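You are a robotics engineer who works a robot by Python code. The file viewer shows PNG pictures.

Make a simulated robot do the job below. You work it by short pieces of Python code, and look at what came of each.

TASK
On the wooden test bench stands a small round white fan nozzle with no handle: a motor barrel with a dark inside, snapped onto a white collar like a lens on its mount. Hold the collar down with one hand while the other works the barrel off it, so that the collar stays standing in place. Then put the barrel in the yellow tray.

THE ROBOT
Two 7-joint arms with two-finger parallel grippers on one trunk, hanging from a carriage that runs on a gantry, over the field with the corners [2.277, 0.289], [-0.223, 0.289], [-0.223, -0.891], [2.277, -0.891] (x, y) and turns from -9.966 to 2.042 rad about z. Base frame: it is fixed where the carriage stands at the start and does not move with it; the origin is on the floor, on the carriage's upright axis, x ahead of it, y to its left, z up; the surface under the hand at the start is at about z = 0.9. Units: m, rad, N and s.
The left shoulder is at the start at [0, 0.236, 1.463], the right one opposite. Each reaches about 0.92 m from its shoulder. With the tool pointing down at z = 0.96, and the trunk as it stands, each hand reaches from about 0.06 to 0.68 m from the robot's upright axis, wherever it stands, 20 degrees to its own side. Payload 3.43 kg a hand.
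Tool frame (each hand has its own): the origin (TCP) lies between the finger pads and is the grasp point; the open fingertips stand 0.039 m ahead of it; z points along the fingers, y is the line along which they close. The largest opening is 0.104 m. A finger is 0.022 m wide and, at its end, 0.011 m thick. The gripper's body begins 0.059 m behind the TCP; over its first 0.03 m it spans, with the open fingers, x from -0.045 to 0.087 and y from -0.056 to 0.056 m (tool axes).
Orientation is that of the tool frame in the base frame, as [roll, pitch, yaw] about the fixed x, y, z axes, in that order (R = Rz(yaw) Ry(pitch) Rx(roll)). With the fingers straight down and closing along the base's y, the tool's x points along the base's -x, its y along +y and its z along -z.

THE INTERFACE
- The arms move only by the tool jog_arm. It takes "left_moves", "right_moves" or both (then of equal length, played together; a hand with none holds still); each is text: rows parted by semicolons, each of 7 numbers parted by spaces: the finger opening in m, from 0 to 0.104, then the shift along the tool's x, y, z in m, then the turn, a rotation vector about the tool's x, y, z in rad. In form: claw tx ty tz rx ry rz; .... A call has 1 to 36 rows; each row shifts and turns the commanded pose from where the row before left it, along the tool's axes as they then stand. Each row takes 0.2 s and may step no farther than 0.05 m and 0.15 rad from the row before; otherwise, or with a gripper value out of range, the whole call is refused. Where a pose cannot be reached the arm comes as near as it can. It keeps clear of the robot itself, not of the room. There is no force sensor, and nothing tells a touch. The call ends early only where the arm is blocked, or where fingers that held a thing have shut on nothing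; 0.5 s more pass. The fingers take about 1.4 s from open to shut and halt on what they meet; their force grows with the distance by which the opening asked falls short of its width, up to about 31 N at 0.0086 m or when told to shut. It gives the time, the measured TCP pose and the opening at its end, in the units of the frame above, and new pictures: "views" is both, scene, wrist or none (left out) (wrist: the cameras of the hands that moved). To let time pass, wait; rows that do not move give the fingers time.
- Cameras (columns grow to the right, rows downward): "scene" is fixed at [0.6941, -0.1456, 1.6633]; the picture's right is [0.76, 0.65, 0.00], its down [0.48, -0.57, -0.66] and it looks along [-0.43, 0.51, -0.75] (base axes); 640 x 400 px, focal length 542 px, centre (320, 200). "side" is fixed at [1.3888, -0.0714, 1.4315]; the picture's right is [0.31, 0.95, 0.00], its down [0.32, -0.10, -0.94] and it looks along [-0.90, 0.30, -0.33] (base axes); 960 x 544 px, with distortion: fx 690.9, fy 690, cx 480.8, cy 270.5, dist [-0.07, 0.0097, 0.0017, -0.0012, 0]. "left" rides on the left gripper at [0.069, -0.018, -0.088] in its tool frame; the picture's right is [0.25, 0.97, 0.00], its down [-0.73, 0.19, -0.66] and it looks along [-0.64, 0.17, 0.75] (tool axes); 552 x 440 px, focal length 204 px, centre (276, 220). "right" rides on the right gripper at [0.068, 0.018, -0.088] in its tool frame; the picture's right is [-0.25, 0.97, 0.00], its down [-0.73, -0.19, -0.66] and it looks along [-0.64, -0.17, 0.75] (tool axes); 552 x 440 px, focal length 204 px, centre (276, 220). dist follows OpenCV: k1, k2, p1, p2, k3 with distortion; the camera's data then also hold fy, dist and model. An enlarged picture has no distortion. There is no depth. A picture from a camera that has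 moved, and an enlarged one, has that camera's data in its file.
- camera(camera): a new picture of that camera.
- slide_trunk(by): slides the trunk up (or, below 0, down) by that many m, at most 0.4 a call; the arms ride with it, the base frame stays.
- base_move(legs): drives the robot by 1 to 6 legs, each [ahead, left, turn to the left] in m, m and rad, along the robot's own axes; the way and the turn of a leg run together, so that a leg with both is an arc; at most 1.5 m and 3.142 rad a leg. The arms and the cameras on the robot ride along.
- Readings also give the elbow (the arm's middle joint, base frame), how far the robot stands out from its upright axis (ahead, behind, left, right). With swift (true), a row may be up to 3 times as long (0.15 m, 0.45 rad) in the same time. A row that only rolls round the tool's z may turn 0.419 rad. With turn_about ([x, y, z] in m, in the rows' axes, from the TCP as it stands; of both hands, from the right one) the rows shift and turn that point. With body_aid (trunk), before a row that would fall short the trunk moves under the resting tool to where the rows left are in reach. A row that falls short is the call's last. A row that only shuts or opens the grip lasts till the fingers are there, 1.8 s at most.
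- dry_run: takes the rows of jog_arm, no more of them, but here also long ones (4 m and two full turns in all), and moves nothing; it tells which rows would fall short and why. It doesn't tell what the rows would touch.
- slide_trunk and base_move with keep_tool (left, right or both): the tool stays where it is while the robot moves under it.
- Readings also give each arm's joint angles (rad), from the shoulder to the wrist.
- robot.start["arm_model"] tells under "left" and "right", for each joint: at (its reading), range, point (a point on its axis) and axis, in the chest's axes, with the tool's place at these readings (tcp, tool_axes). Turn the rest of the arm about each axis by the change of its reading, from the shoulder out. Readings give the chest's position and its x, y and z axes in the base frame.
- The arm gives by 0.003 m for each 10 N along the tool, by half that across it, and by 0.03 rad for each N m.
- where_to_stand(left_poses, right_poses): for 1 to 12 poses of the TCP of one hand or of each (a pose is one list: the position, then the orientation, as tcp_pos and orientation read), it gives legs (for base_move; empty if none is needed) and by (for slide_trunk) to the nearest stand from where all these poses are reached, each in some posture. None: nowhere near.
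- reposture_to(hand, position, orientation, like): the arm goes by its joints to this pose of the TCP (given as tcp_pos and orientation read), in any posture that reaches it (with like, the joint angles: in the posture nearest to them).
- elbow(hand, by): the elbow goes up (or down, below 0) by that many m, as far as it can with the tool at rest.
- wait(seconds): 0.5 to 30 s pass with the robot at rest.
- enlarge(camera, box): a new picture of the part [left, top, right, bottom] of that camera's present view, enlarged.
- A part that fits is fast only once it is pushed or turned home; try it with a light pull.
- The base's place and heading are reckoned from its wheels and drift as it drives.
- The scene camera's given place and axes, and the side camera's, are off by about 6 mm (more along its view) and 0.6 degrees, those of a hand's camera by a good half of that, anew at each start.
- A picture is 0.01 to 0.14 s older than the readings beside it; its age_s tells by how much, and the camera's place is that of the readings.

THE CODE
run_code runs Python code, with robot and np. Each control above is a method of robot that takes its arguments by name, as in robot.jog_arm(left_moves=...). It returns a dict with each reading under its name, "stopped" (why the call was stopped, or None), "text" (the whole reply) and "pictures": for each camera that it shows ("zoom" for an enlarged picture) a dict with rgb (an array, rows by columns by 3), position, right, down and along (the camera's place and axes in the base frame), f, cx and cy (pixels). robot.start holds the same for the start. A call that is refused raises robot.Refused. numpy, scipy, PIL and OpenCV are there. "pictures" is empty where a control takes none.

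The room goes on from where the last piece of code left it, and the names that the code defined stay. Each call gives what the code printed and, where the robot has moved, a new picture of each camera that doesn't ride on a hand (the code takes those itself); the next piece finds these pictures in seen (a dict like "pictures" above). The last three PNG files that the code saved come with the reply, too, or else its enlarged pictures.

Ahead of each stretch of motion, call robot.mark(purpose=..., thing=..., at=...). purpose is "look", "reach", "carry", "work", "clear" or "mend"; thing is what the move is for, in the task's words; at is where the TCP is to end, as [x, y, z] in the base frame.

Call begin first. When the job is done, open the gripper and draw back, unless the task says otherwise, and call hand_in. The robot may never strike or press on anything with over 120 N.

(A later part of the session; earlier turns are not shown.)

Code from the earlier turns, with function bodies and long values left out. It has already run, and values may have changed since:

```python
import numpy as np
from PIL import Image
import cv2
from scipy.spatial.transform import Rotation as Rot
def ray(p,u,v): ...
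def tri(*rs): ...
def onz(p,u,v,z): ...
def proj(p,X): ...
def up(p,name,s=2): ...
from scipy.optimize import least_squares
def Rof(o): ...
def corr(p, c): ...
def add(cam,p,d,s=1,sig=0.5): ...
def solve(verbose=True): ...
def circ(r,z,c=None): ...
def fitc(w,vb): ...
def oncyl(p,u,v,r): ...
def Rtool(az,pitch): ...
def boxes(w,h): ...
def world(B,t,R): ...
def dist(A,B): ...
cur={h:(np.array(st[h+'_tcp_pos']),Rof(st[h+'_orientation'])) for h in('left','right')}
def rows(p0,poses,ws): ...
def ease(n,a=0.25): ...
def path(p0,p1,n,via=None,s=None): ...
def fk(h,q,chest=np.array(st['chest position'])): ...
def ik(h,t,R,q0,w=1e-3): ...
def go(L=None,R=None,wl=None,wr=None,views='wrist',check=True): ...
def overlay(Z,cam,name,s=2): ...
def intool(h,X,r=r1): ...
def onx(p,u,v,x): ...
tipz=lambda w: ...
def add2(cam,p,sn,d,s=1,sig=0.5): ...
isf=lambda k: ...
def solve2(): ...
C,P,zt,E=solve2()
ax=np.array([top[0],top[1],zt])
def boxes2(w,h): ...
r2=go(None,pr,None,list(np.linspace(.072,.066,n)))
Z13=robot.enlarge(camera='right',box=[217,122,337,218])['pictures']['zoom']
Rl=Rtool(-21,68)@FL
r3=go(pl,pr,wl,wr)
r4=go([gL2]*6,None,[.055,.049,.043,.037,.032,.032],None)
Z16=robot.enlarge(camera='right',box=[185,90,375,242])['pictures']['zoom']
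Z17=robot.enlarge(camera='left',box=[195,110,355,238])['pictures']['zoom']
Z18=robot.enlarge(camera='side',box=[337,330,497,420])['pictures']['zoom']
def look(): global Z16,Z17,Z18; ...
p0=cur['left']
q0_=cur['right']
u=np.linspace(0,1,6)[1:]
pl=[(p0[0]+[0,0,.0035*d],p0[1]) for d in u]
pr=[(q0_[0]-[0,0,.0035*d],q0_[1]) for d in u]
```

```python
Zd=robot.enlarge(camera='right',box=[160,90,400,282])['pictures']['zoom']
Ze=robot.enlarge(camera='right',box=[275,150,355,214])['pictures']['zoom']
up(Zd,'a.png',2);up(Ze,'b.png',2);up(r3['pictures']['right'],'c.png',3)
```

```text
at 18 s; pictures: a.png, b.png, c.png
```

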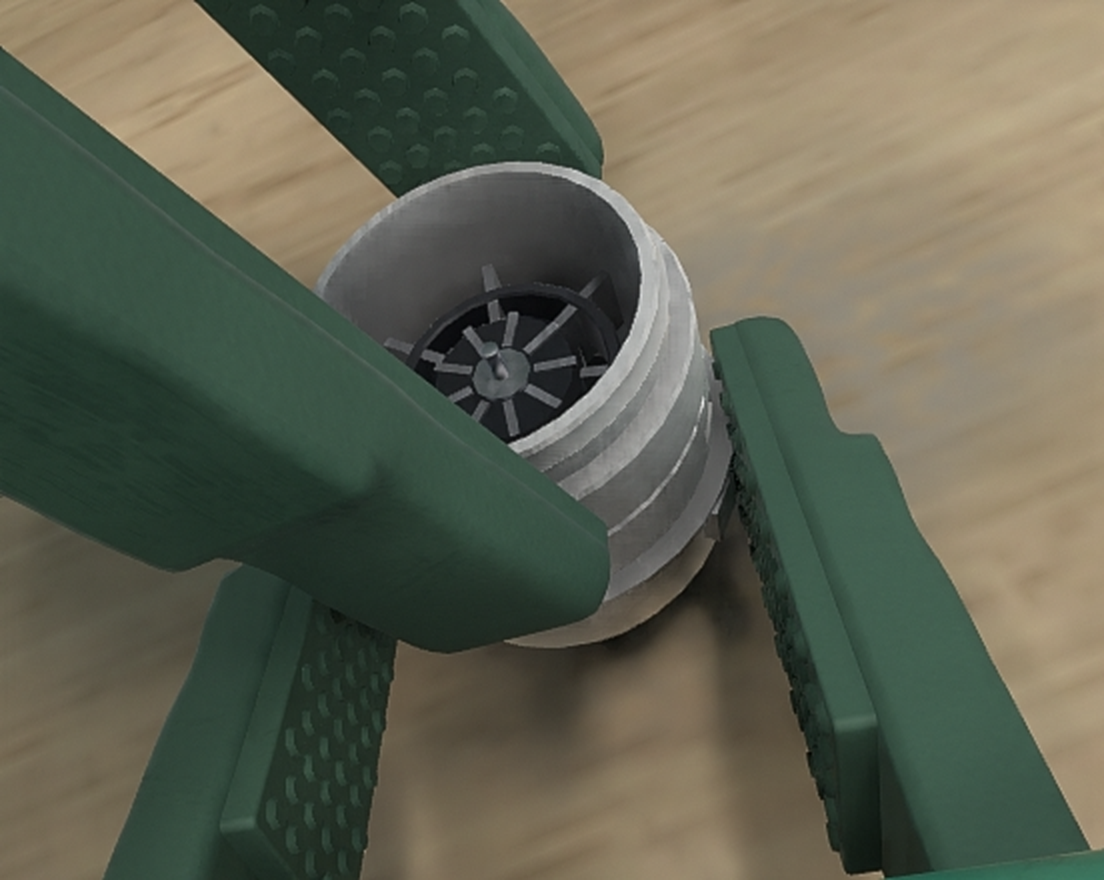

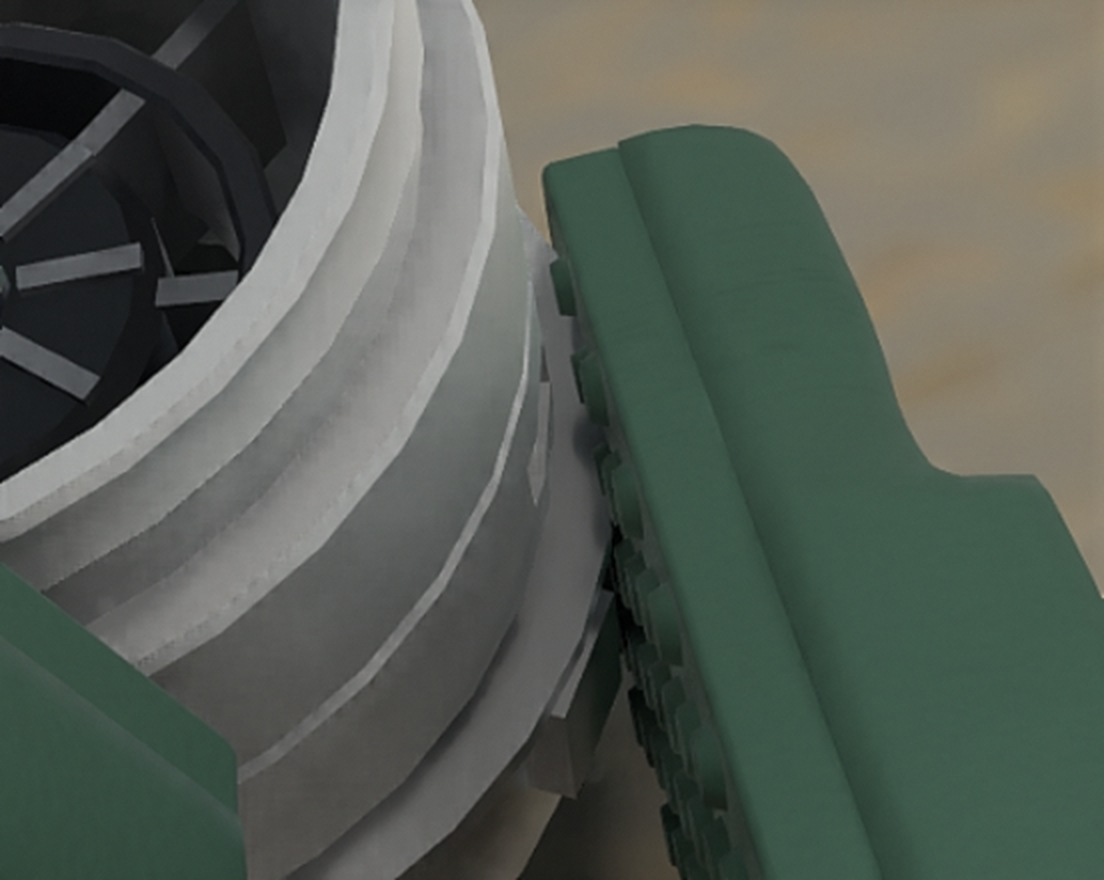

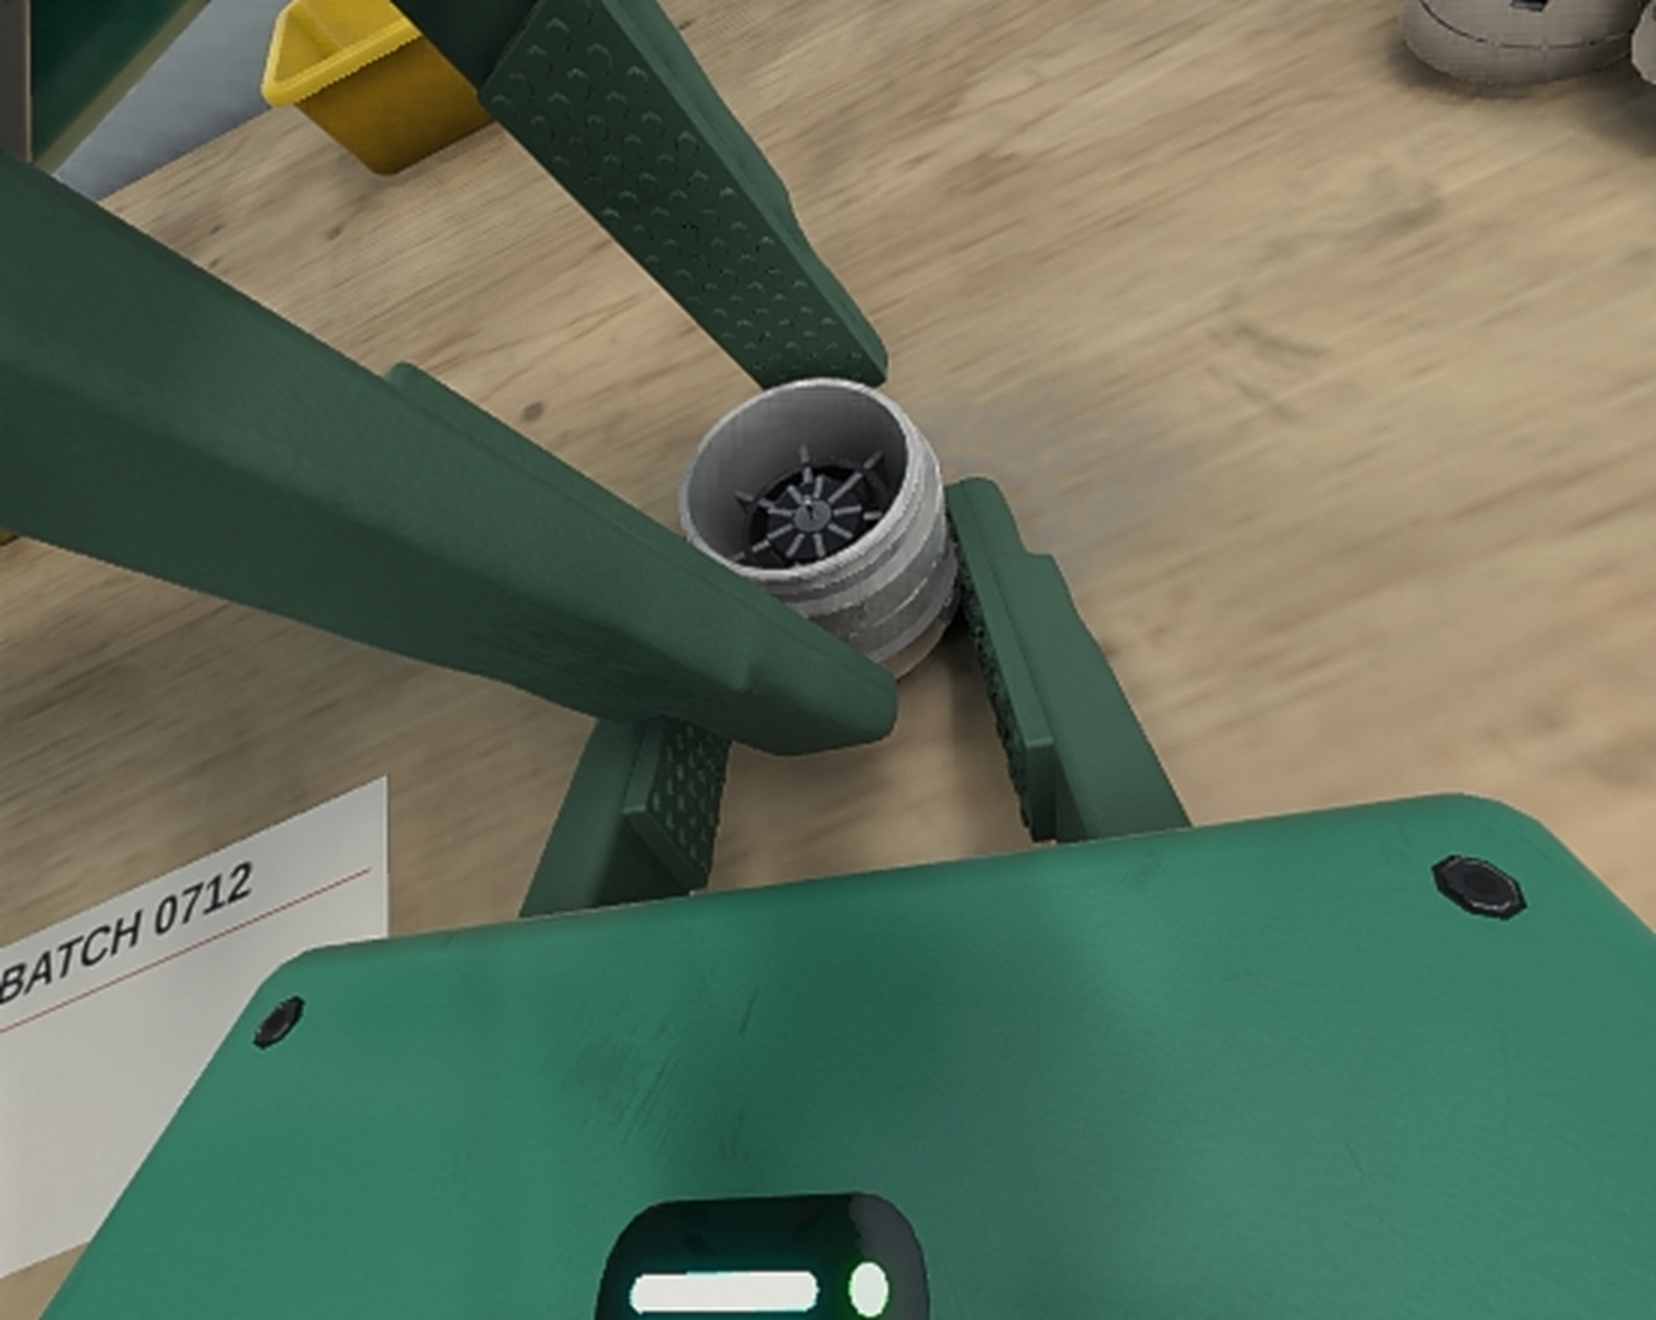

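```python
import os,glob
def totool(p,r,h):
    t=np.array(r[h+'_tcp_pos']);R=Rof(r[h+'_orientation']);q=dict(p)
    q['position']=R.T@(p['position']-t)
    for a in('right','down','along'): q[a]=R.T@p[a]
    return q
pt=totool(r3['pictures']['right'],r3,'right')
def full(Z,u,v): return np.array([(u-Z['cx'])/Z['f']*pt['f']+pt['cx'],(v-Z['cy'])/Z['f']*pt['f']+pt['cy']])
F=[(.1042,1,-1,0,np.array([610,546])/3),(.1042,-1,-1,0,np.array([651,612])/3),(.1042,1,1,0,np.array([1072,432])/3),(.1042,-1,1,0,np.array([1072,520])/3),
(.1042,1,-1,1,np.array([490,783])/3),(.1042,-1,-1,1,np.array([566,851])/3),(.1042,1,1,1,np.array([1240,640])/3),(.1042,-1,1,1,np.array([1215,748])/3),
(.0709,1,-1,0,np.array([444,362])/2),(.0709,-1,-1,0,np.array([471,410])/2),(.0709,1,1,0,np.array([665,310])/2),(.0709,1,-1,1,np.array([384,531])/2),(.0709,1,1,1,np.array([745,466])/2),
(.0484,1,1,0,full(Zd,710/2,330/2)),(.0484,1,1,1,full(Zd,836/2,722/2)),(.0484,1,-1,1,full(Zd,257/2,823/2)),(.0484,-1,1,1,full(Zd,848/2,874/2))]
def f(x):
    q=corr(pt,x[:6]);r=[]
    for w,sx,sy,rear,uv in F: r+=list((proj(q,np.array([sx*x[6],sy*(w/2+x[7]),tipz(w)-rear*x[8]]))[0]-uv)/.7)
    return np.r_[r,x[:3]/.003,x[3:6]/.004]
so=least_squares(f,np.r_[np.zeros(6),.0105,.001,.065],x_scale=.01);print(so.x.round(4),so.cost)
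cR=so.x[:6];q=corr(pt,cR)
upv=Rof(r3['right_orientation']).T@[0,0,1.]
# rim points (outer edge) in the zoom taken before the pull
rim=[(122,212),(135,172),(165,139),(205,116),(262,105),(305,115),(332,140),(341,180),(330,225),(300,262),(250,289),(200,294),(160,282),(130,250)]
def g_(x):
    r=[]
    for uv in rim:
        o,d=ray(q,*full(Z16,*uv));X=o+d*((x[:3]-o)@upv)/(d@upv);r.append(np.linalg.norm(X-x[:3])-.0195)
    return np.array(r)*1e3
so=least_squares(g_,[.03,0,.008],x_scale=.01);print('rim centre',so.x.round(4),so.fun.round(1))
o,d=ray(q,*full(Z16,244,222));pp=intool('right',P['pin'],r3);print('pin',pp,o+d*((pp-o)@d))
o,d=ray(q,*full(Z13,224,215));pp=intool('right',P['pin'],r2);print('pin before closing',pp,o+d*((pp-o)@d))
```

```text
[-0.0039 -0.0003  0.0018 -0.0011  0.0014  0.0062  0.0104  0.0002  0.068 ] 12.262164034437783
rim centre [ 0.0299 -0.0008  0.0085] [-0.1  0.1  0.  -0.   0.2  0.2 -0.1 -0.6 -0.1  0.3  0.4  0.1 -0.1 -0.4]
pin [ 0.0248 -0.0004  0.0097] [0.02375786 0.00020562 0.00930468]
pin before closing [ 0.0231 -0.0013  0.0107] [ 0.02253567 -0.00194698  0.01031081]
at 18 s; pictures: none, as the robot has not moved
```

```python
dl=np.array([np.cos(np.radians(-18)),np.sin(np.radians(-18)),0])
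axis=np.cross([0,0,1.],dl)   # positive turn tips the top toward +x
piv=ax+[0,0,.029]+.023*dl
p0=cur['left']
def about(p,piv,rv,sh=0):
    Q=Rot.from_rotvec(rv).as_matrix();return (piv+Q@(p[0]-piv)+sh,Q@p[1])
pl=[about(p0,piv,axis*np.radians(4.5)*d,.002*d*dl) for d in np.linspace(0,1,6)[1:]]
print(dist(world(boxes2(.0484,'right'),*cur['right']),world(boxes2(.046,'left'),pl[-1][0]-[0,0,.015],pl[-1][1])))
robot.mark(purpose='work',thing='motor barrel',at=[float(v) for v in pl[-1][0]])
r7=go(pl,None,.032,None,views=None)
look()
```

```text
{'f': (np.float64(0.0099), 'fin', 'tip'), 'b': (np.float64(0.0067), 'cam', 'body')}
stopped None t 19.2
left [0.473, 0.1264, 0.9718] err [-0.0037  0.0027 -0.0082] rot [0.004 0.008 0.003] w 0.0458 [-0.206, -0.257, 0.581, 1.386, 2.674, 1.696, 2.47]
right [0.4777, 0.1071, 0.9288] err [0.0047 0.0018 0.0075] rot [ 0.018 -0.01  -0.003] w 0.0484 [-0.34, -0.031, 0.611, 0.628, 1.613, -1.058, 1.696]
at 19 s; pictures: scene, side, 062_zoom.png, 063_zoom.png, 064_zoom.png
```

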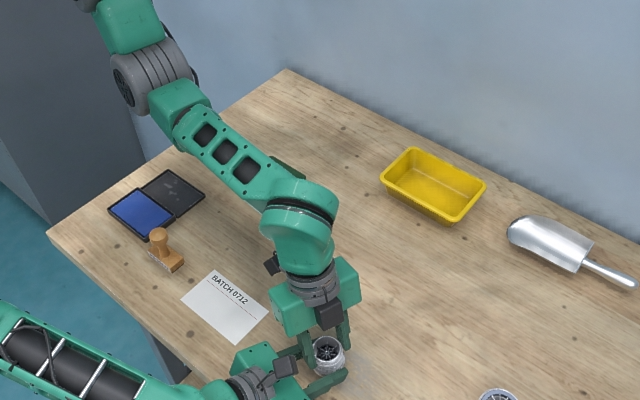

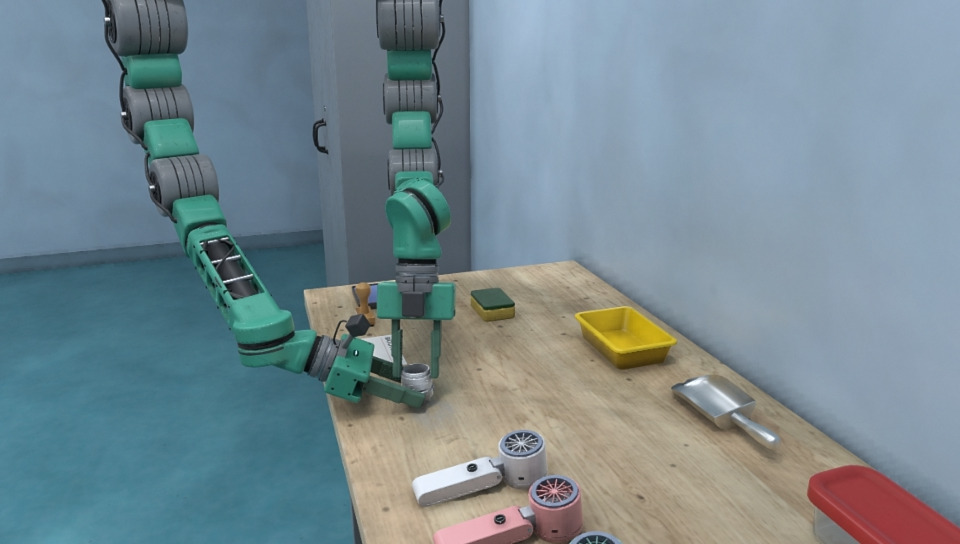

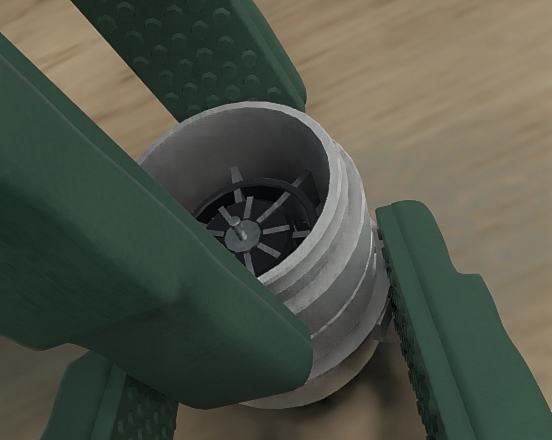

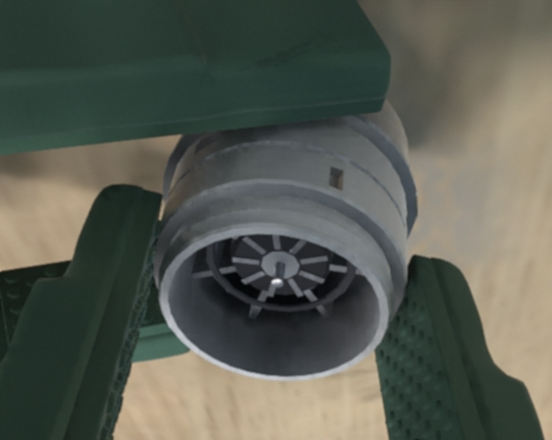

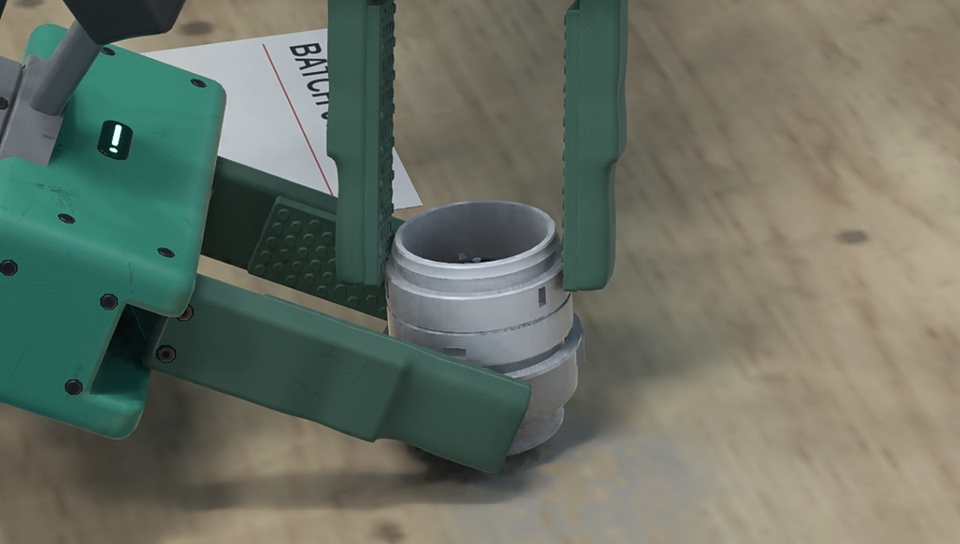

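```python
Za=robot.enlarge(camera='side',box=[390,372,446,408])['pictures']['zoom']
Zb=robot.enlarge(camera='scene',box=[295,328,359,380])['pictures']['zoom']
Zc=robot.enlarge(camera='left',box=[235,125,320,193])['pictures']['zoom']
def gam(Z,name,g=.6,s=2):
    im=(255*(Z['rgb']/255.)**g).astype(np.uint8);Image.fromarray(cv2.resize(im,None,fx=s,fy=s,interpolation=cv2.INTER_CUBIC)).save(name)
gam(Za,'a.png',.7,1);gam(Zb,'b.png',1,2);gam(Zc,'c.png',.7,2)
```

```text
at 19 s; pictures: a.png, b.png, c.png
```

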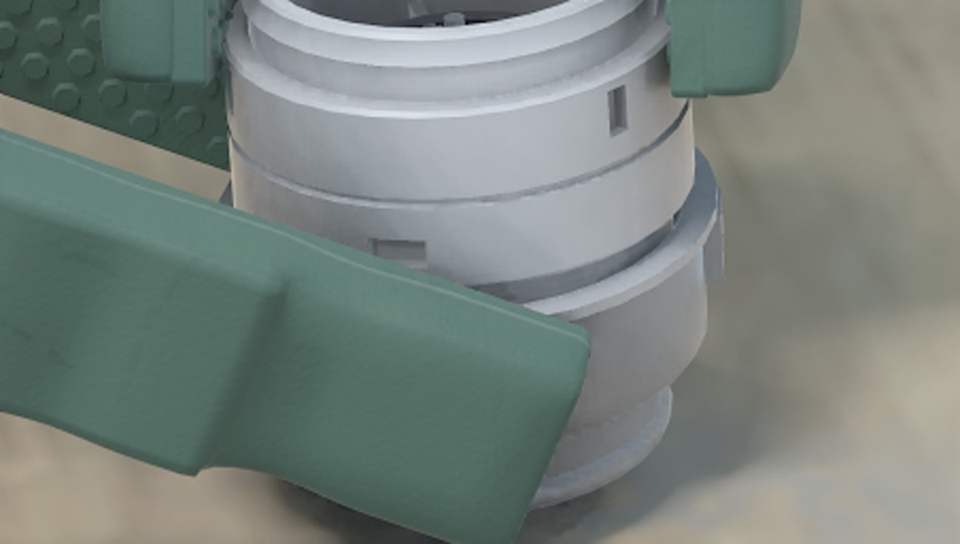

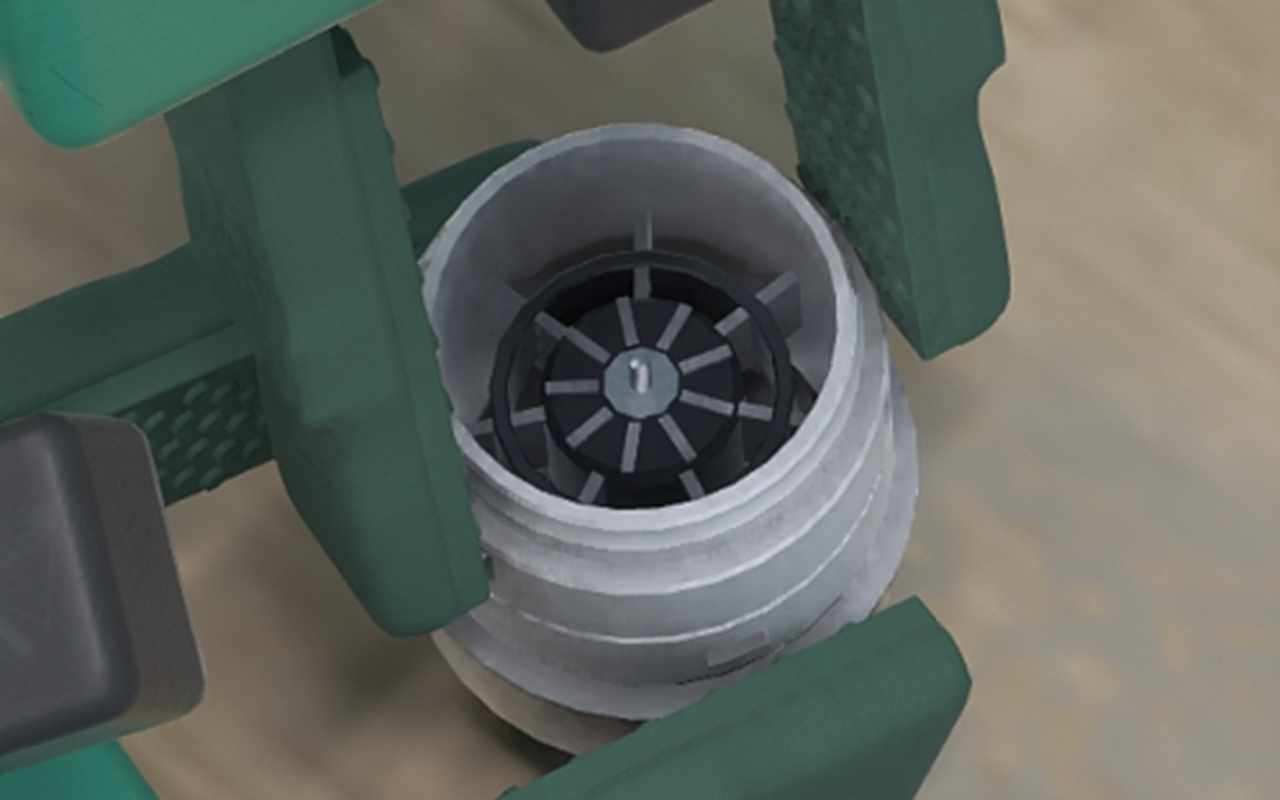

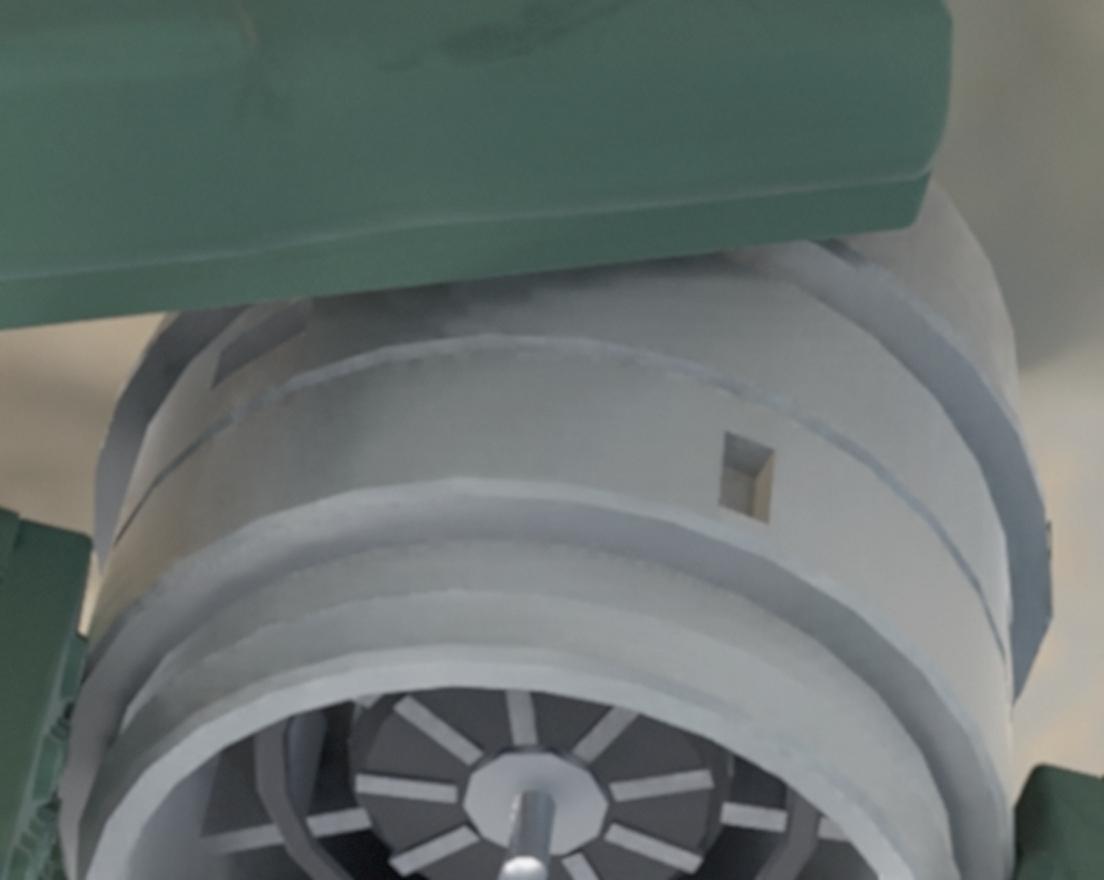

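```python
p0=cur['left']
lat=np.array([-.0058,.002,0])
piv=ax+[.006,-.001,.04]
n=8
pl=[about(p0,piv,np.array([0,0,-np.radians(7)*max(0,(i-1)/(n-1))]),lat*min(1,i/3)) for i in range(1,n+1)]
robot.mark(purpose='work',thing='motor barrel',at=[float(v) for v in pl[-1][0]])
r8=go(pl,[cur['right']]*n,.032,[.038,.040]+[.0435]*(n-2),views=None)
look()
```

```text
stopped None t 21.1
left [0.4704, 0.1282, 0.9731] err [-0.0007  0.0015 -0.0069] rot [-0.001  0.008  0.017] w 0.0458 [-0.187, -0.271, 0.592, 1.395, 2.707, 1.717, 2.334]
right [0.4751, 0.107, 0.9262] err [0.0021 0.0017 0.0049] rot [ 0.008 -0.01  -0.01 ] w 0.049 [-0.347, -0.04, 0.616, 0.632, 1.597, -1.038, 1.7]
at 21 s; pictures: scene, side, 071_zoom.png, 072_zoom.png, 073_zoom.png
```

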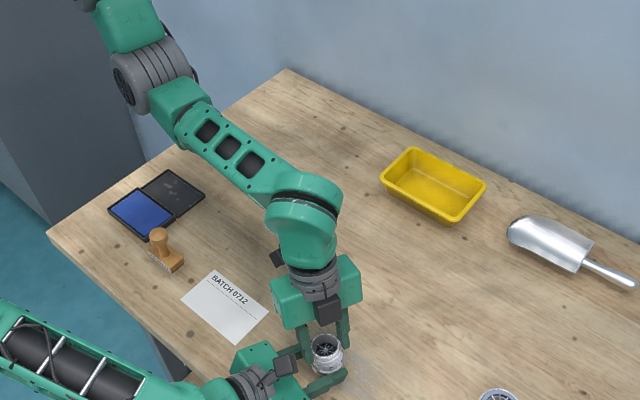

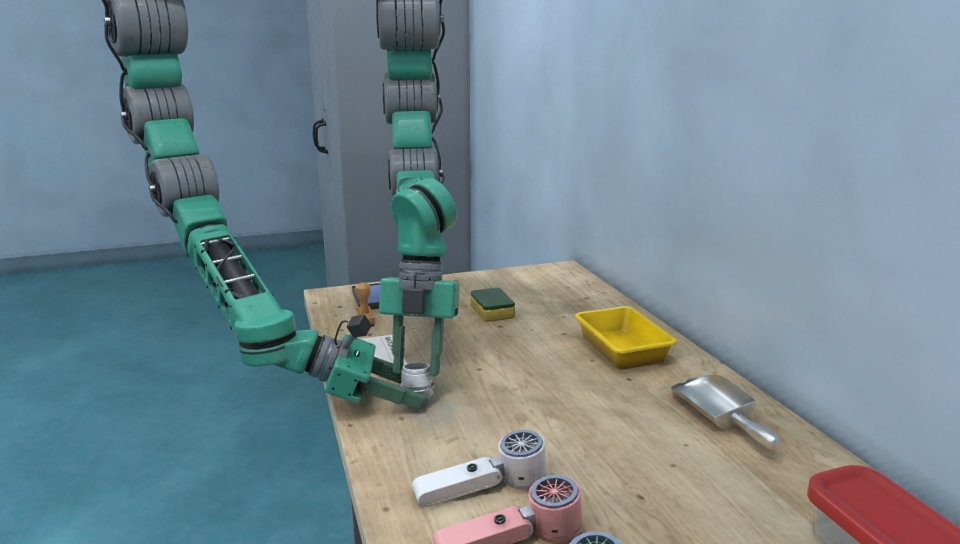

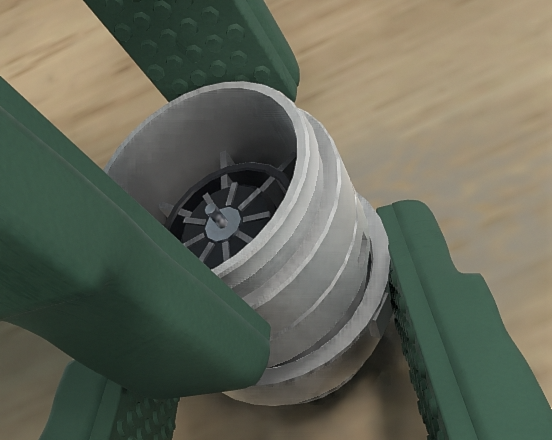

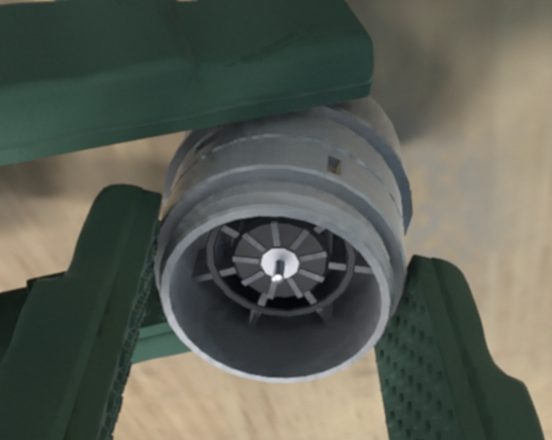

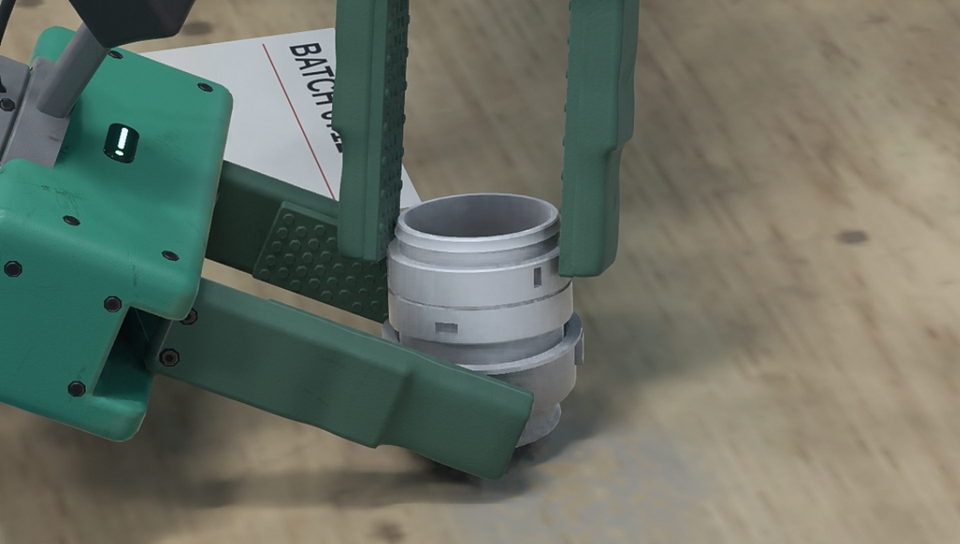

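```python
Za=robot.enlarge(camera='side',box=[377,355,457,415])['pictures']['zoom']
Zb=robot.enlarge(camera='right',box=[225,115,365,245])['pictures']['zoom']
Zc=robot.enlarge(camera='left',box=[235,125,320,193])['pictures']['zoom']
gam(Za,'a.png',.7,1);gam(Zb,'b.png',.8,2);gam(Zc,'c.png',.7,2)
```

```text
at 21 s; pictures: a.png, b.png, c.png
```

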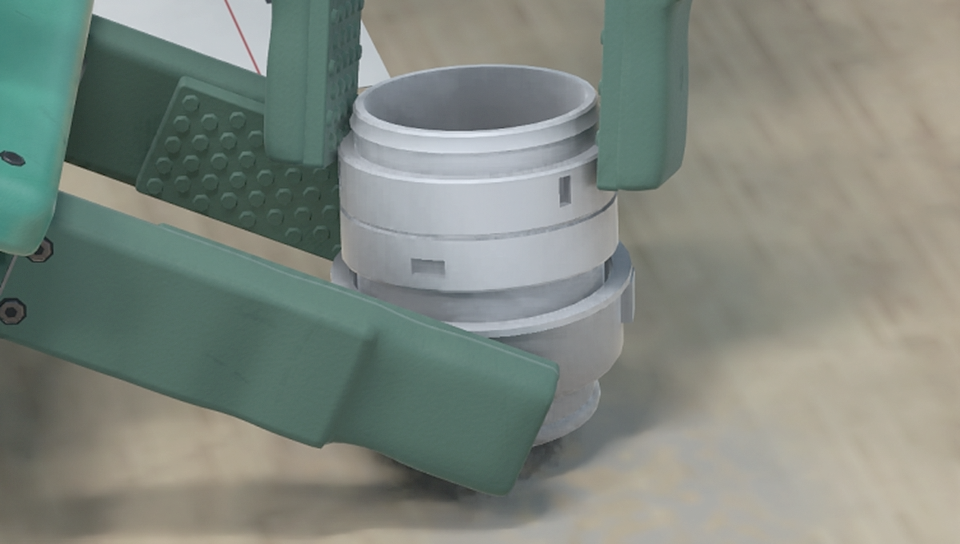

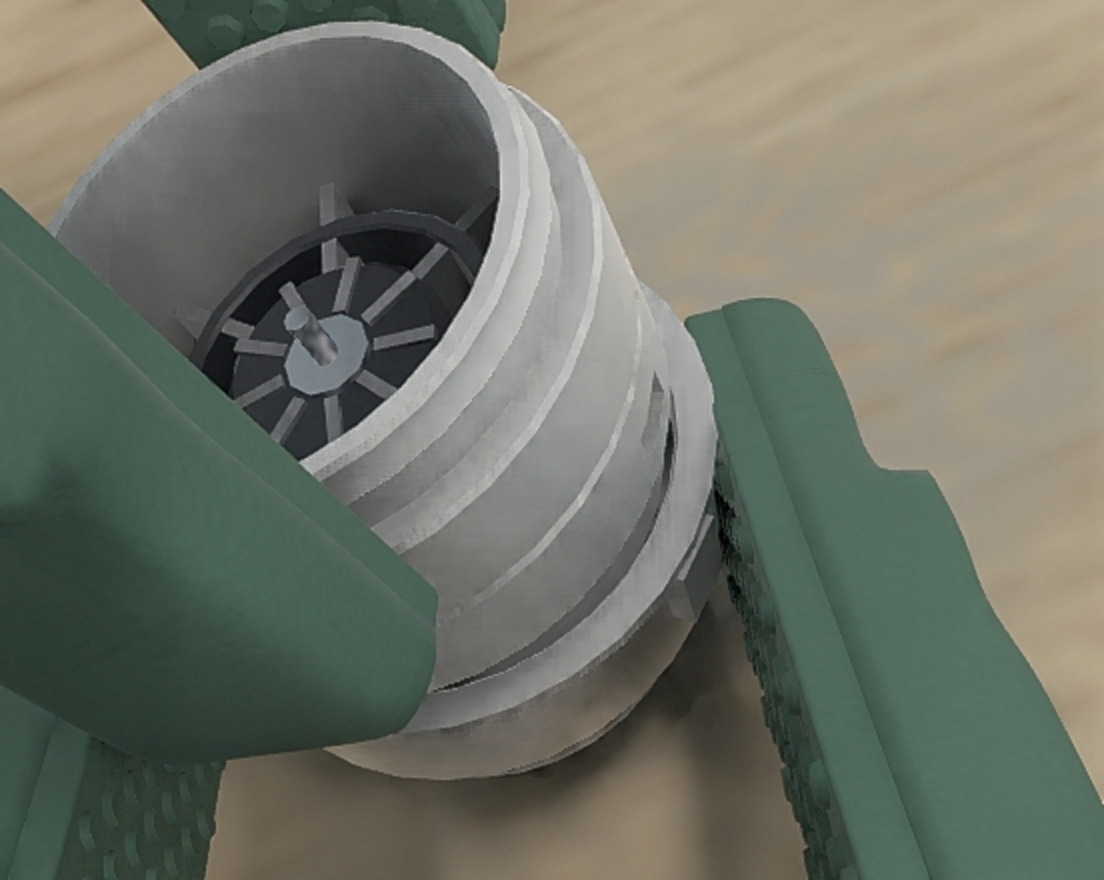

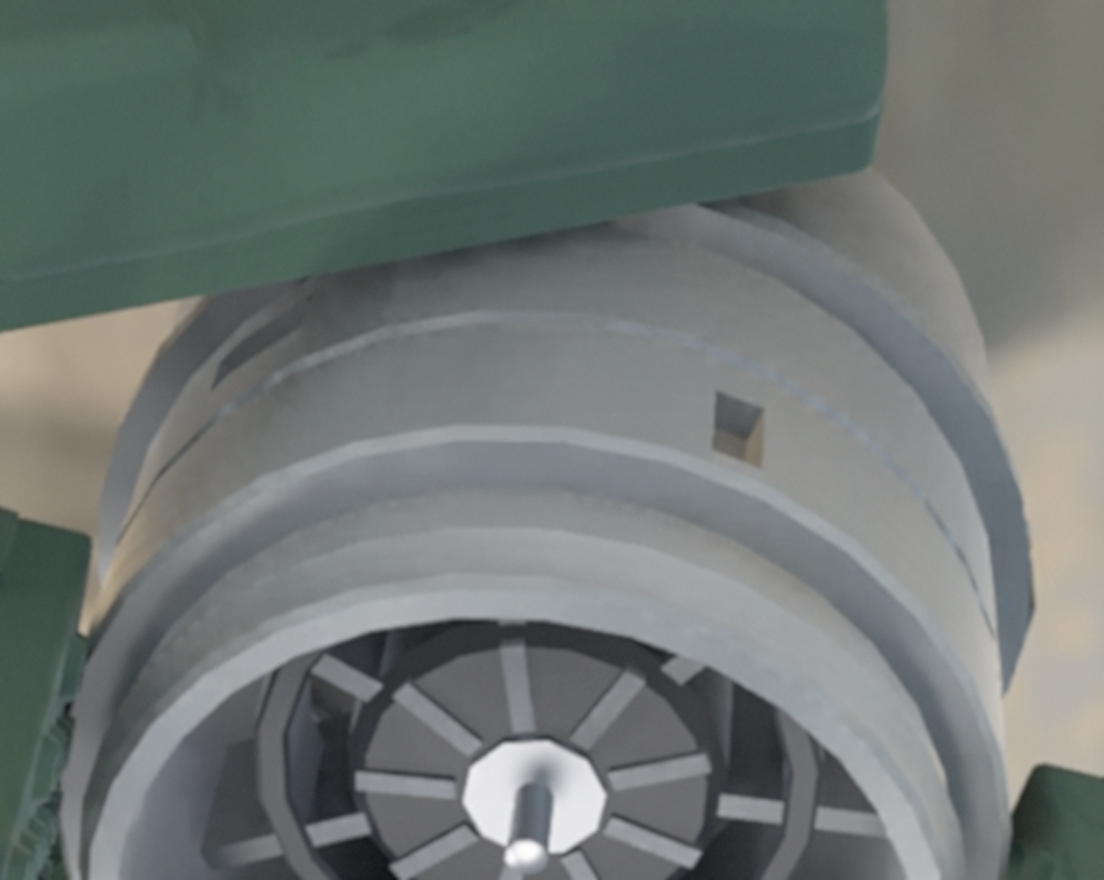

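```python
p0=cur['left']
gtool=Rl.T@(ax+[0,0,.040]-np.array(r4['left_tcp_pos']))
piv=p0[0]+p0[1]@gtool
print(gtool,piv-ax)
n=8
pl=[p0,p0]+[about(p0,piv,np.array([0,0,np.radians(8)*i/n]),(np.array([0,0,.006])-.002*dl)*i/n) for i in range(1,n+1)]
robot.mark(purpose='work',thing='motor barrel',at=[float(v) for v in pl[-1][0]])
r9=go(pl,[cur['right']]*len(pl),.032,.034,views=None)
look()
```

```text
[0.00099796 0.00105283 0.02460825] [-0.00109374  0.00086009  0.05549744]
stopped None t 23.7
left [0.469, 0.1279, 0.9849] err [ 0.0001  0.0015 -0.0011] rot [-0.001 -0.003 -0.001] w 0.0452 [-0.206, -0.29, 0.6, 1.433, 2.66, 1.728, 2.471]
right [0.4741, 0.1064, 0.923] err [0.0011 0.0011 0.0017] rot [ 0.006  0.001 -0.001] w 0.0487 [-0.342, -0.024, 0.604, 0.616, 1.6, -1.054, 1.7]
at 24 s; pictures: scene, side, 080_zoom.png, 081_zoom.png, 082_zoom.png
```

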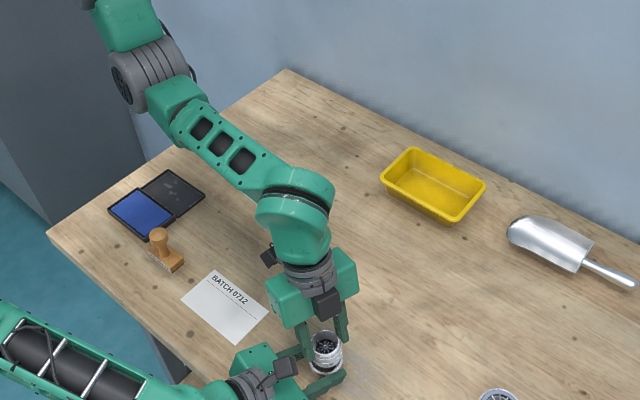

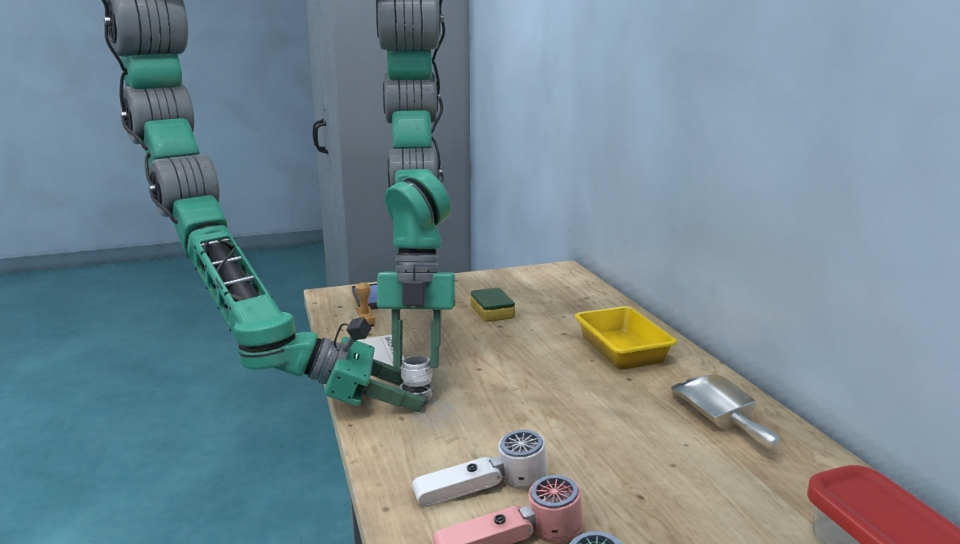

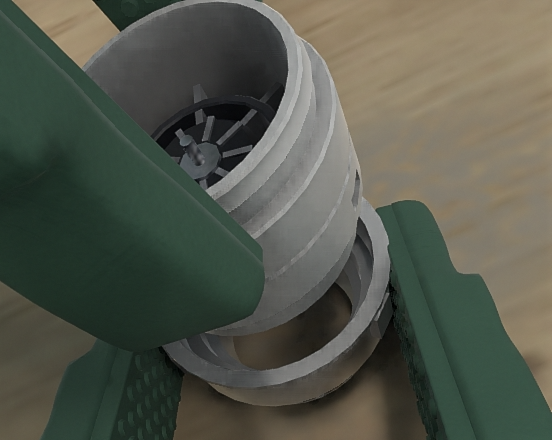

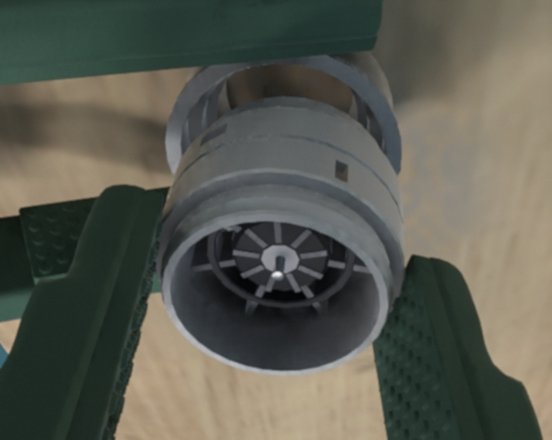

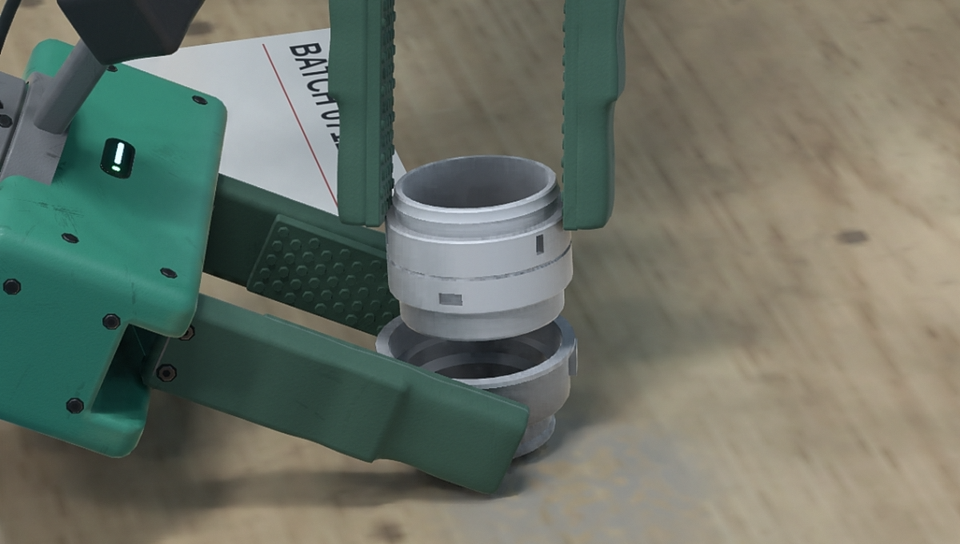

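```python
Za=robot.enlarge(camera='side',box=[377,348,457,412])['pictures']['zoom']
Zb=robot.enlarge(camera='right',box=[180,70,370,230])['pictures']['zoom']
Zc=robot.enlarge(camera='scene',box=[290,318,364,382])['pictures']['zoom']
Z17b=robot.enlarge(camera='left',box=[195,110,355,238])['pictures']['zoom']
a=cv2.cvtColor(Z17['rgb'],cv2.COLOR_RGB2GRAY)[150:370,180:380].astype(np.float32);b=cv2.cvtColor(Z17b['rgb'],cv2.COLOR_RGB2GRAY)[150:370,180:380].astype(np.float32)
print(cv2.phaseCorrelate(a,b))
gam(Za,'a.png',.7,1);gam(Zb,'b.png',.7,2);gam(Zc,'c.png',1,2)
```

```text
((-0.007427867796408805, 0.5131018959117739), 0.9799539842393663)
at 24 s; pictures: a.png, b.png, c.png
```

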